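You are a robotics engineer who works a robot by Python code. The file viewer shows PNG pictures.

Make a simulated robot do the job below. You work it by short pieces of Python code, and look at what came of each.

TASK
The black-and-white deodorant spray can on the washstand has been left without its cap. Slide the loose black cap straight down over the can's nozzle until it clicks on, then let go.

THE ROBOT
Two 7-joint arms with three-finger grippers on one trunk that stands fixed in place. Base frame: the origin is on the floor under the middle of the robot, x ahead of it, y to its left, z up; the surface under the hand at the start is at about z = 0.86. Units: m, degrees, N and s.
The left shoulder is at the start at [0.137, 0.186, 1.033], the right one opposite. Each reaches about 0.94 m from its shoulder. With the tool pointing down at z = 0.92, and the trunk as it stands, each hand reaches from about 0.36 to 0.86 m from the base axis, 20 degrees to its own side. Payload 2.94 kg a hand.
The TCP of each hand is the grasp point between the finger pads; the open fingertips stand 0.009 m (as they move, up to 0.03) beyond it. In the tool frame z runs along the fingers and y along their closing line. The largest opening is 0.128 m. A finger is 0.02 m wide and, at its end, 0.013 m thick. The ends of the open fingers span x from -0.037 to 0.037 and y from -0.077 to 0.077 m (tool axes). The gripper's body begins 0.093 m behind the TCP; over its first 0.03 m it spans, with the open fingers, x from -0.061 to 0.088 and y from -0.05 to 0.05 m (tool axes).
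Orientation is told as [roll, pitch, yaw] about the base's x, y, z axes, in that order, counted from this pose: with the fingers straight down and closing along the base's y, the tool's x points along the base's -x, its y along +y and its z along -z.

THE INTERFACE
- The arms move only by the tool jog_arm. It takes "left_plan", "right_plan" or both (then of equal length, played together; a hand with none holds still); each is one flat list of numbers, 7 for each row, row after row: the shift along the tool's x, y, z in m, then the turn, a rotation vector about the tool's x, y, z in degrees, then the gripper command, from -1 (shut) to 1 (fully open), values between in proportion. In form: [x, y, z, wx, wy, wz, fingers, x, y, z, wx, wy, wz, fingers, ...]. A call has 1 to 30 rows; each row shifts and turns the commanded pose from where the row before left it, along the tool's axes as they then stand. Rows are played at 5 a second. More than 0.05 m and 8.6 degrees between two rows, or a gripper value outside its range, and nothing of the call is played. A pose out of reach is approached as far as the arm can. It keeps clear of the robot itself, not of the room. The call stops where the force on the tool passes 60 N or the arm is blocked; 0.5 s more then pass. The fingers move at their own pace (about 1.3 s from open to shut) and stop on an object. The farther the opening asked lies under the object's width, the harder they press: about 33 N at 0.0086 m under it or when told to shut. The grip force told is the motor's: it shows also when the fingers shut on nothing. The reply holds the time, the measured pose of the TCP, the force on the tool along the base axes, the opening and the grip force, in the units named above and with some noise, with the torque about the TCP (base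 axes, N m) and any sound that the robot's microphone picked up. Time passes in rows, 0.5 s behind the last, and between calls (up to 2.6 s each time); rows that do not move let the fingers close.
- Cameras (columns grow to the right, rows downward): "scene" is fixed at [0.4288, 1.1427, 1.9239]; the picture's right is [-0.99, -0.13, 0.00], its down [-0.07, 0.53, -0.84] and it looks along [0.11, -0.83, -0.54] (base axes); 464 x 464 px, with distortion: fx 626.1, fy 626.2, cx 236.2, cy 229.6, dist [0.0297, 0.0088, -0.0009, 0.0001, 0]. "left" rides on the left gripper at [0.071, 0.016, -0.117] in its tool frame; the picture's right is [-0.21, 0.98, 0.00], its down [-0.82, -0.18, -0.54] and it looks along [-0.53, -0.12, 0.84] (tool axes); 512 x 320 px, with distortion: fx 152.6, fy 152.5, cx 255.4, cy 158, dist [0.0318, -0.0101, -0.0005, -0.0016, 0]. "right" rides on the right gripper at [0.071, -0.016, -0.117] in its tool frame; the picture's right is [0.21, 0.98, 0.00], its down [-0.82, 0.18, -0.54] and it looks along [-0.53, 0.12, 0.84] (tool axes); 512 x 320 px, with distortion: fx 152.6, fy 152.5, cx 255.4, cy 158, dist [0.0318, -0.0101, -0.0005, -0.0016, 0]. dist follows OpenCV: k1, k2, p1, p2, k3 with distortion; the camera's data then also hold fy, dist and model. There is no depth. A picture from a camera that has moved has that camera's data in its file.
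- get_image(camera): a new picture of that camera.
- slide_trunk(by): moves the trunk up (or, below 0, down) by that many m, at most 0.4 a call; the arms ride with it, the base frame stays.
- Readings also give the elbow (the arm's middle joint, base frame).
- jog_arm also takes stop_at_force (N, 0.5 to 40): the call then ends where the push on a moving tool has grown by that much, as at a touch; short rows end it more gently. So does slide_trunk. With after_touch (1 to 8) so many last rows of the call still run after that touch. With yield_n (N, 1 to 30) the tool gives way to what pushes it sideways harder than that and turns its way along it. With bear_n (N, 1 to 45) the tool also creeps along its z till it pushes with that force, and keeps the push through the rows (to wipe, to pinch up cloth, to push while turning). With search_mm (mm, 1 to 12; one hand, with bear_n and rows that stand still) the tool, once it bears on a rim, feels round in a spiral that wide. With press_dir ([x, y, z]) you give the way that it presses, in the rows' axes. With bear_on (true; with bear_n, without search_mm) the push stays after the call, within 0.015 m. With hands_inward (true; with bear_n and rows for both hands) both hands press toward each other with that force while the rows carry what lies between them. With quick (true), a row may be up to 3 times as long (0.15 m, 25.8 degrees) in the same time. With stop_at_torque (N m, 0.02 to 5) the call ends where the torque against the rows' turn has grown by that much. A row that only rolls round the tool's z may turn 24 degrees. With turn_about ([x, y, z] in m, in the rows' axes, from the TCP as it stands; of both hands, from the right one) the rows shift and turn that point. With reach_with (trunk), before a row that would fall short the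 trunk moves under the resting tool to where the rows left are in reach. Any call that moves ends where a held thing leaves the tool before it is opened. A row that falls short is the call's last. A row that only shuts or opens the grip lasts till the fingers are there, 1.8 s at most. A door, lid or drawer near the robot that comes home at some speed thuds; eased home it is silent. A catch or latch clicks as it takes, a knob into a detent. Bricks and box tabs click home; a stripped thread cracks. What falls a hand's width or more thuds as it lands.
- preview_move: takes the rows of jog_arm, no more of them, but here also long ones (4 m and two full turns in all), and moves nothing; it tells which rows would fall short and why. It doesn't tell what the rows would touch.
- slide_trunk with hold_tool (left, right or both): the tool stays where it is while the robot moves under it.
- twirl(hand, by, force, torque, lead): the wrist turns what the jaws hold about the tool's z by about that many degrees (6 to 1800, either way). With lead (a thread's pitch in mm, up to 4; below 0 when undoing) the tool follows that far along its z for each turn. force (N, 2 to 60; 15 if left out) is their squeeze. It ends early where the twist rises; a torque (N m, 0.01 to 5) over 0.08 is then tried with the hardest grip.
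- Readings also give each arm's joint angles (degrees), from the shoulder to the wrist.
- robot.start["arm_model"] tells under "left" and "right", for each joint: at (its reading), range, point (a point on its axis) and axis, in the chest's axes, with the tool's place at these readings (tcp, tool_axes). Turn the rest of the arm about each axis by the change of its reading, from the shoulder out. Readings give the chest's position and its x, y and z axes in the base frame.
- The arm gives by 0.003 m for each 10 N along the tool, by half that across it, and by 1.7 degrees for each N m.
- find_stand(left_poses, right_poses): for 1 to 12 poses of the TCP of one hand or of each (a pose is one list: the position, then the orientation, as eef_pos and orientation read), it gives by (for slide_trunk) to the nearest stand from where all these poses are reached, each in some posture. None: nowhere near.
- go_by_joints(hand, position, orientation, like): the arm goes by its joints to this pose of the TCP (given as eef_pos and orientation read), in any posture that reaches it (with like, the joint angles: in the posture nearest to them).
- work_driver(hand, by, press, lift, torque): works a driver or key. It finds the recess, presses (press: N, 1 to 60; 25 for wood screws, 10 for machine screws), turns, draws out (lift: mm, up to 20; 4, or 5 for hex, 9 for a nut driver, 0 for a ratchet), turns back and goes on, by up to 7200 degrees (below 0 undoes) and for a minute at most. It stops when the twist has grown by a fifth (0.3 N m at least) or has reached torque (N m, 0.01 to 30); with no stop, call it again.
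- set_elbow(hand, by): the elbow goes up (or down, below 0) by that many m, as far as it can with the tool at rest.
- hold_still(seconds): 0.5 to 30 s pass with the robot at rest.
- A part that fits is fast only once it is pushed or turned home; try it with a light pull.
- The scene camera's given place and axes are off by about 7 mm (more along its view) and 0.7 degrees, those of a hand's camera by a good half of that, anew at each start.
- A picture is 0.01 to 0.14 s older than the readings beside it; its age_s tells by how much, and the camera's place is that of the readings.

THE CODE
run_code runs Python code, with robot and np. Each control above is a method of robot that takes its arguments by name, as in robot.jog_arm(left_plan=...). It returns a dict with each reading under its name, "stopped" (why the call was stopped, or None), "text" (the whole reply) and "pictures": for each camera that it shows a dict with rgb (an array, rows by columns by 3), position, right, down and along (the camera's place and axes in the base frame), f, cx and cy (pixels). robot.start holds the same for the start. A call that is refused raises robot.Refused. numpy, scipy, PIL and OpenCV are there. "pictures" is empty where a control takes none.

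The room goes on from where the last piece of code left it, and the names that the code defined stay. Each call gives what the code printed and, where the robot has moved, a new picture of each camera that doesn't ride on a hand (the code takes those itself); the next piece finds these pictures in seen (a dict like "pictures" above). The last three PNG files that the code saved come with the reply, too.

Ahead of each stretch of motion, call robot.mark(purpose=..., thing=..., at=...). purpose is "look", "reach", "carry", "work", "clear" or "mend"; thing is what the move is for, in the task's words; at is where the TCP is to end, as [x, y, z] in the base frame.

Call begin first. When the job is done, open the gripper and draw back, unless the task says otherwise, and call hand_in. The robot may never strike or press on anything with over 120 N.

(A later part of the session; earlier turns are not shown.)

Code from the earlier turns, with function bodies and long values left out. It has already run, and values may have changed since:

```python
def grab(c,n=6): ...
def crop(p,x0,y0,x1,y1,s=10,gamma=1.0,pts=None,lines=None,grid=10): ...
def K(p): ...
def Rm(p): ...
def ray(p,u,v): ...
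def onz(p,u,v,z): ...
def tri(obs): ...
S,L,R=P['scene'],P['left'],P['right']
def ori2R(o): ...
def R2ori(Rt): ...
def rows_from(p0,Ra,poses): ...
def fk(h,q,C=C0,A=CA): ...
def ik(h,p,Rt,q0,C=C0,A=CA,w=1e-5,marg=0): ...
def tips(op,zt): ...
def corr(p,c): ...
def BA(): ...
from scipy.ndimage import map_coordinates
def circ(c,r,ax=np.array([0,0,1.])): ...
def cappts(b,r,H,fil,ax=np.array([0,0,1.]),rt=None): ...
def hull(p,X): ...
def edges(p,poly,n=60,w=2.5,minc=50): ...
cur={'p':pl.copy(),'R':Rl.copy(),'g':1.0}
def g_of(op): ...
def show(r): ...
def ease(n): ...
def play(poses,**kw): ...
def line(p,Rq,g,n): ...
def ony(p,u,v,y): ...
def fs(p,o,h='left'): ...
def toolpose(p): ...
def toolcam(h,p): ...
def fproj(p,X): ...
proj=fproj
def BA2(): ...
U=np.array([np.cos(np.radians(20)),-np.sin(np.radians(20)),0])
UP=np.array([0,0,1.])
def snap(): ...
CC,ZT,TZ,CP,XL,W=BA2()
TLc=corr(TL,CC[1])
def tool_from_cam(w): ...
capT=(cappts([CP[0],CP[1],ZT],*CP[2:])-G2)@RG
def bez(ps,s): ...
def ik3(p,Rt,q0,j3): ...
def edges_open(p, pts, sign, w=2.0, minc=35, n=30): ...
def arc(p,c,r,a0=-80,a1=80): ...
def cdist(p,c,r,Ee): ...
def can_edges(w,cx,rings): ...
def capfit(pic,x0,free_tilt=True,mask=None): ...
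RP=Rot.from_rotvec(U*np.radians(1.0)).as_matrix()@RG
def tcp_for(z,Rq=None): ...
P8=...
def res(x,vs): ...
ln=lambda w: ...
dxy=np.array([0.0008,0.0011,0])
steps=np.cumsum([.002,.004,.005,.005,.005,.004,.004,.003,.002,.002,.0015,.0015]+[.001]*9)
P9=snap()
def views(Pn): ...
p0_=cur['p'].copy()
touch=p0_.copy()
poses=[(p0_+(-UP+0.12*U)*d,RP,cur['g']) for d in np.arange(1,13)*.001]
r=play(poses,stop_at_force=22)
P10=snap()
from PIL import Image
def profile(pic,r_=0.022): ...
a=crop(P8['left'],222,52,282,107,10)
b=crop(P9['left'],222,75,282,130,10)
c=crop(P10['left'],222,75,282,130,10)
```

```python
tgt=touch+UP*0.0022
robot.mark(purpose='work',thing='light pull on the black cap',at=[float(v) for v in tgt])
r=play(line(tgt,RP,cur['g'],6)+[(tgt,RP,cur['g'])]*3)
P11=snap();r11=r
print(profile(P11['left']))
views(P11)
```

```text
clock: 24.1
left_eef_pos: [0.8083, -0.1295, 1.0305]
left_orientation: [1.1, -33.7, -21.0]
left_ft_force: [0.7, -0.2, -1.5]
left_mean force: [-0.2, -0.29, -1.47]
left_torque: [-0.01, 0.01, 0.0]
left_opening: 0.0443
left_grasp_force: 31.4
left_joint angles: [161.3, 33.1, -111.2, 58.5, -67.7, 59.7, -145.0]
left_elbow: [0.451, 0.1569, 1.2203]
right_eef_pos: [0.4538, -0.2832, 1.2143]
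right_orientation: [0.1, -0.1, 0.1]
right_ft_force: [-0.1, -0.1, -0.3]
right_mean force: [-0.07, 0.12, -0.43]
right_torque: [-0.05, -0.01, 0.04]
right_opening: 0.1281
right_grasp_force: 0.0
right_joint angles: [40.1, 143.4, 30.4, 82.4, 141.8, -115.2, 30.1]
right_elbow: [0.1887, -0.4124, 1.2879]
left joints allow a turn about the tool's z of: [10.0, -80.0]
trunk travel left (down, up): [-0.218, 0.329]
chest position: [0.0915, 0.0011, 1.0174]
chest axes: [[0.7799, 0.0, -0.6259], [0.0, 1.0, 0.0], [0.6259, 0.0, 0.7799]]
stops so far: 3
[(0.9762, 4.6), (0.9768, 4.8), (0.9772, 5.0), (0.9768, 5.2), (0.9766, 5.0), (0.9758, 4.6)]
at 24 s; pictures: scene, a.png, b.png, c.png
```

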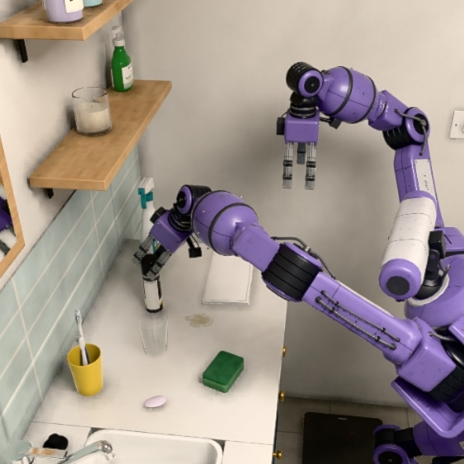

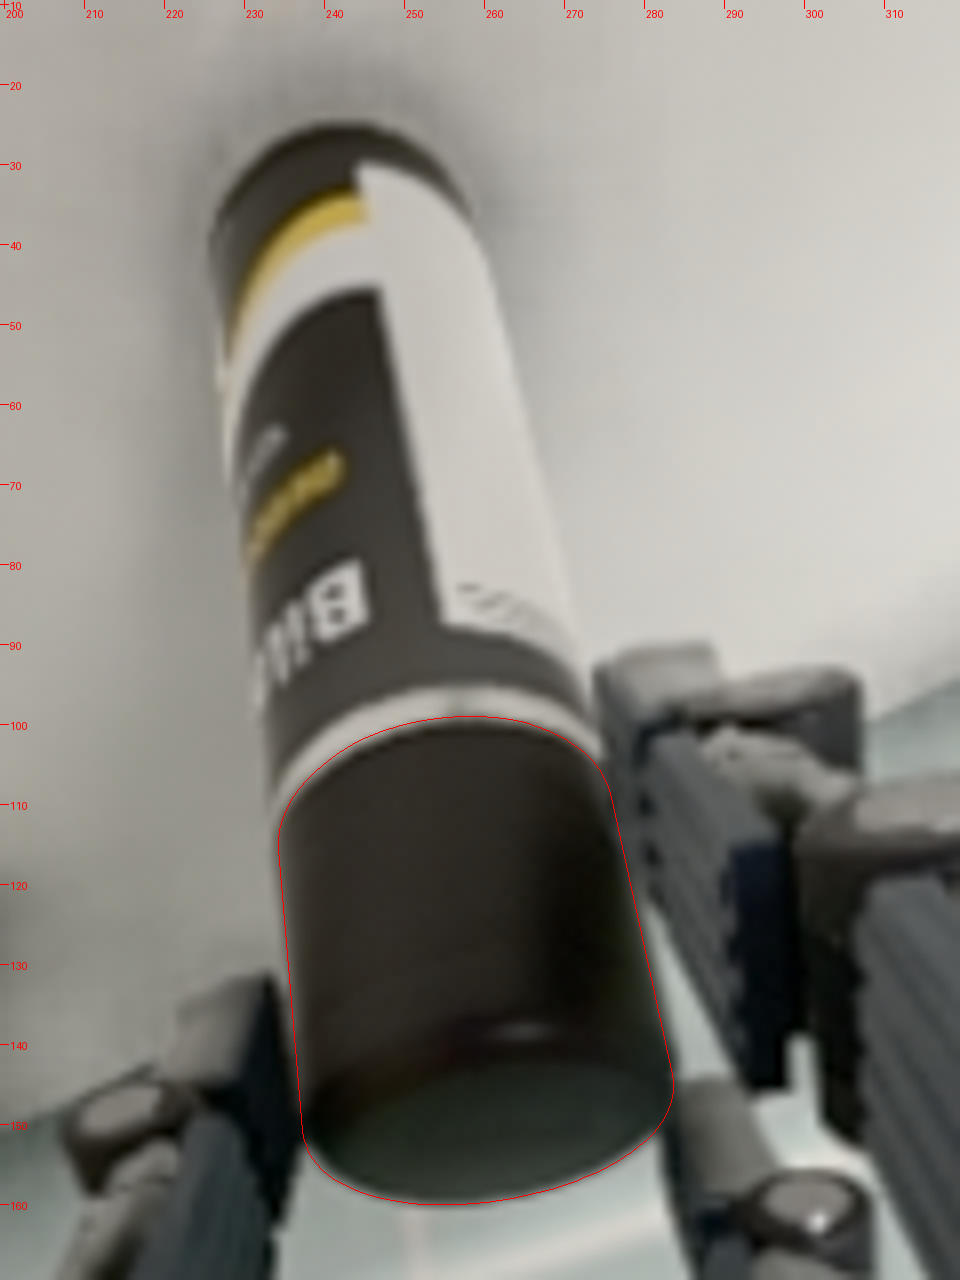

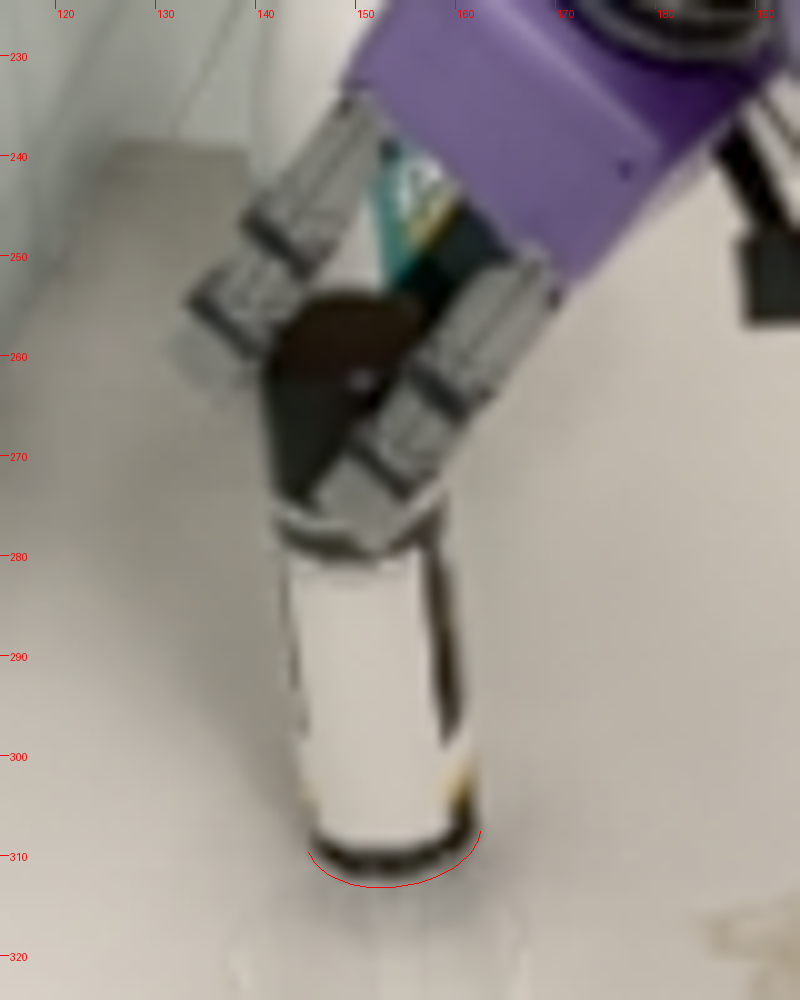

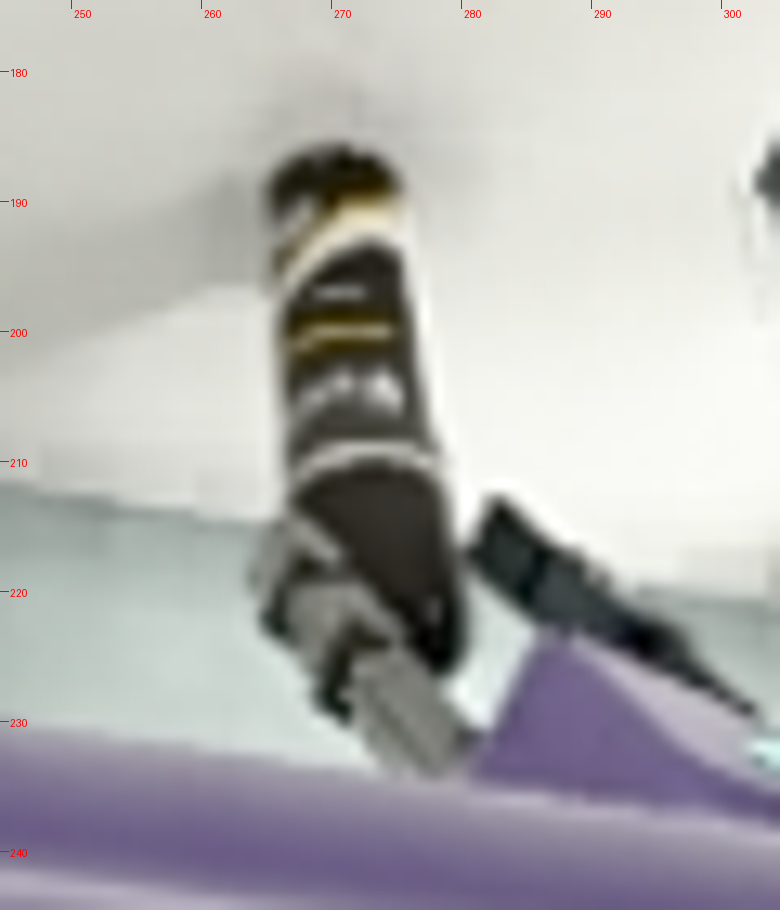

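```python
dn=cur['p']-UP*0.0043
robot.mark(purpose='carry',thing='capped deodorant can',at=[float(v) for v in dn])
r=play(line(dn,RP,cur['g'],3)+[(dn,RP,cur['g'])]*2)
if not r['stopped'] and r['left_mean force'][2]>-0.7:
    END=np.array([0.70,-0.088,1.115])
    poses=[(dn,RP,g_of(o)) for o in [.046,.06,.075,.085]]
    poses+=[(bez([dn,dn-0.08*RP[:,2],END],s),RP,min(1,g_of(.095+.01*i))) for i,s in enumerate(ease(10))]
    pv=robot.preview_move(left_plan=rows_from(cur['p'],cur['R'],poses))['text'];print(pv)
    robot.mark(purpose='clear',thing='capped deodorant can',at=[float(v) for v in END])
    r=play(poses)
P12=snap()
crop(P12['left'],190,0,330,160,7,gamma=.7).save('a.png')
Image.fromarray(np.hstack([np.array(crop(p,40,165,260,420,4,grid=20)) for p in (S,P12['scene'])])).save('b.png')
crop(P12['right'],245,175,305,245,13,gamma=.7).save('c.png')
```

```text
clock: 25.2
left_eef_pos: [0.8085, -0.1298, 1.0272]
left_orientation: [1.0, -33.9, -21.0]
left_ft_force: [-0.5, -0.1, 2.8]
left_mean force: [-0.14, -0.93, 3.01]
left_torque: [-0.07, -0.03, 0.0]
left_opening: 0.0443
left_grasp_force: 31.1
left_joint angles: [161.2, 33.5, -111.3, 59.3, -68.1, 59.0, -144.5]
left_elbow: [0.4525, 0.1573, 1.2157]
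right_eef_pos: [0.4534, -0.2833, 1.2142]
right_orientation: [0.1, -0.1, 0.1]
right_ft_force: [-0.2, -0.9, 0.6]
right_mean force: [0.09, -0.11, 0.5]
right_torque: [0.0, -0.04, -0.02]
right_opening: 0.1281
right_grasp_force: 0.1
right_joint angles: [40.1, 143.4, 30.4, 82.4, 141.8, -115.2, 30.1]
right_elbow: [0.1887, -0.4124, 1.2879]
left joints allow a turn about the tool's z of: [10.0, -80.0]
trunk travel left (down, up): [-0.218, 0.329]
chest position: [0.0911, 0.0011, 1.0175]
chest axes: [[0.7801, 0.0, -0.6256], [0.0, 1.0, 0.0], [0.6256, 0.0, 0.7801]]
stops so far: 3
every row is in reach
clock: 29.3
left_eef_pos: [0.7005, -0.0872, 1.1162]
left_orientation: [0.9, -33.7, -20.5]
left_ft_force: [-0.2, -0.3, 0.1]
left_torque: [-0.01, -0.01, 0.01]
left_opening: 0.1282
left_grasp_force: 0.0
left_joint angles: [160.4, 48.8, -86.2, 82.1, -83.8, 79.2, -130.9]
left_elbow: [0.4371, 0.2512, 1.235]
right_eef_pos: [0.4539, -0.2832, 1.2141]
right_orientation: [0.1, -0.1, 0.1]
right_ft_force: [-0.1, -0.3, -0.1]
right_torque: [0.0, 0.01, 0.0]
right_opening: 0.1281
right_grasp_force: 0.0
right_joint angles: [40.0, 143.2, 30.3, 82.8, 141.7, -114.9, 30.2]
right_elbow: [0.191, -0.4117, 1.2889]
left joints allow a turn about the tool's z of: [10.0, -300.0]
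trunk travel left (down, up): [-0.218, 0.329]
chest position: [0.0911, -0.0006, 1.0194]
chest axes: [[0.7811, 0.0, -0.6245], [0.0, 1.0, 0.0], [0.6245, 0.0, 0.7811]]
stops so far: 3
at 29 s; pictures: scene, a.png, b.png, c.png
```

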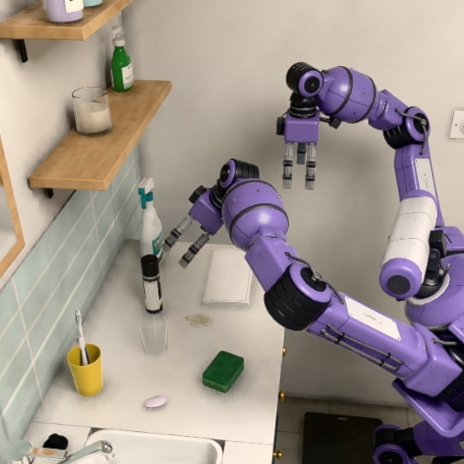

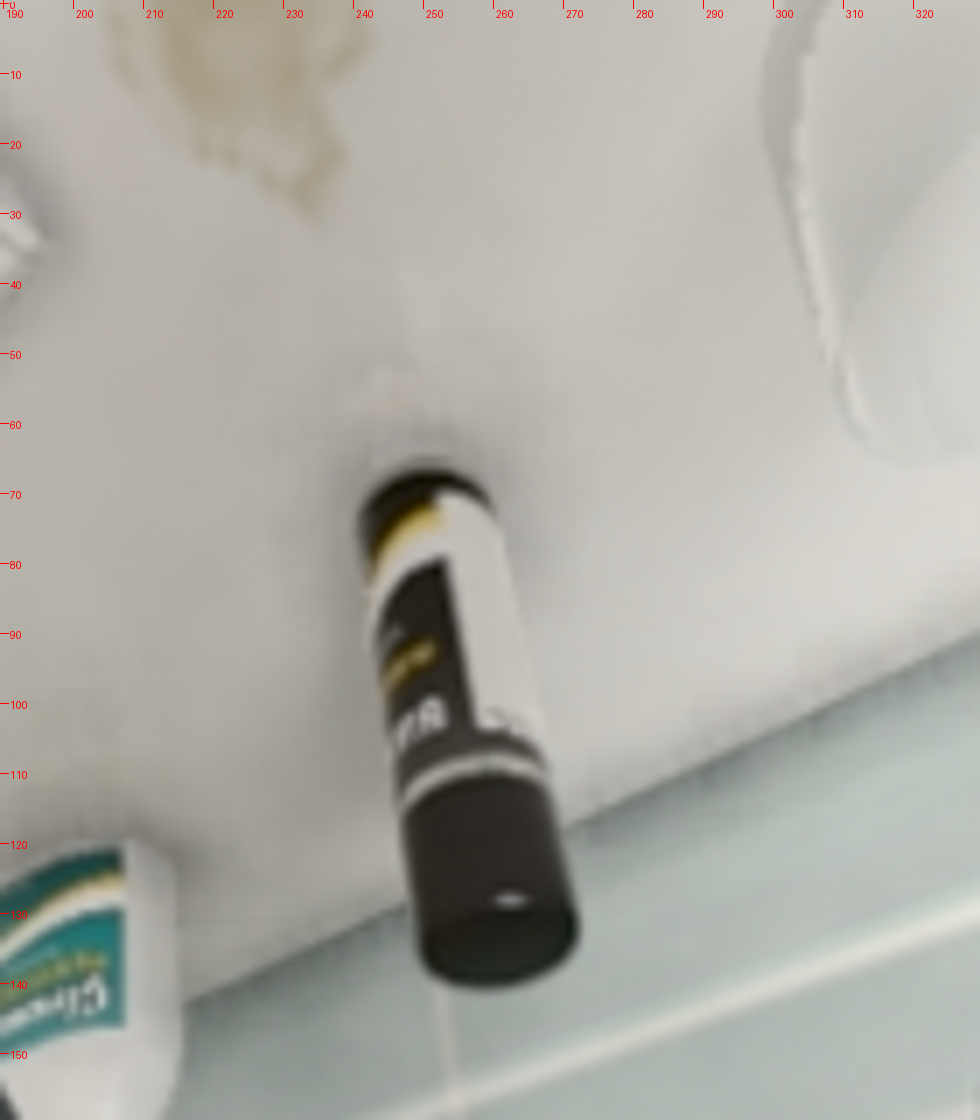

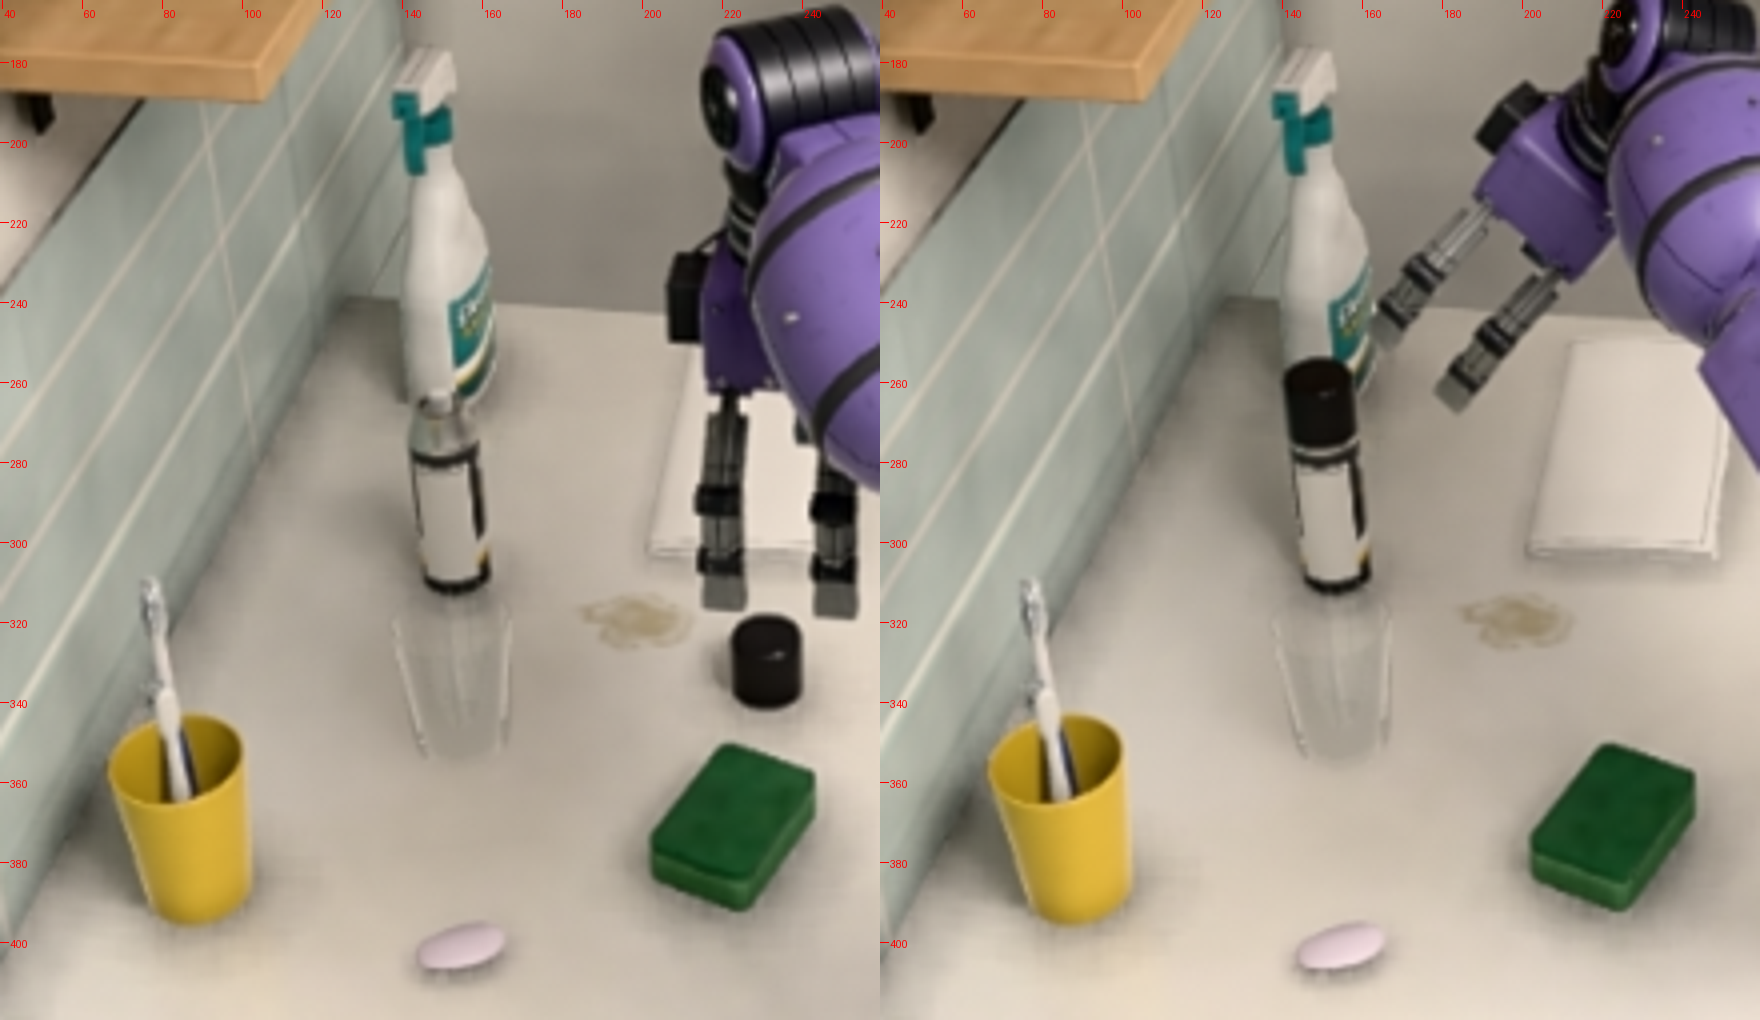

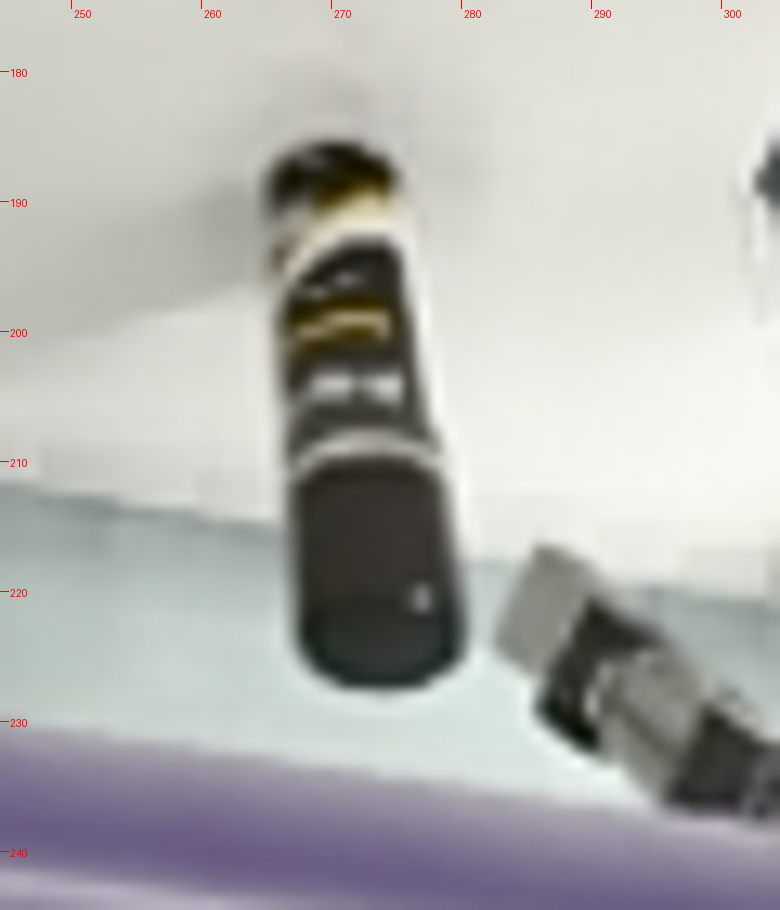

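Request:
hand_in()

```text
Handed in.
```

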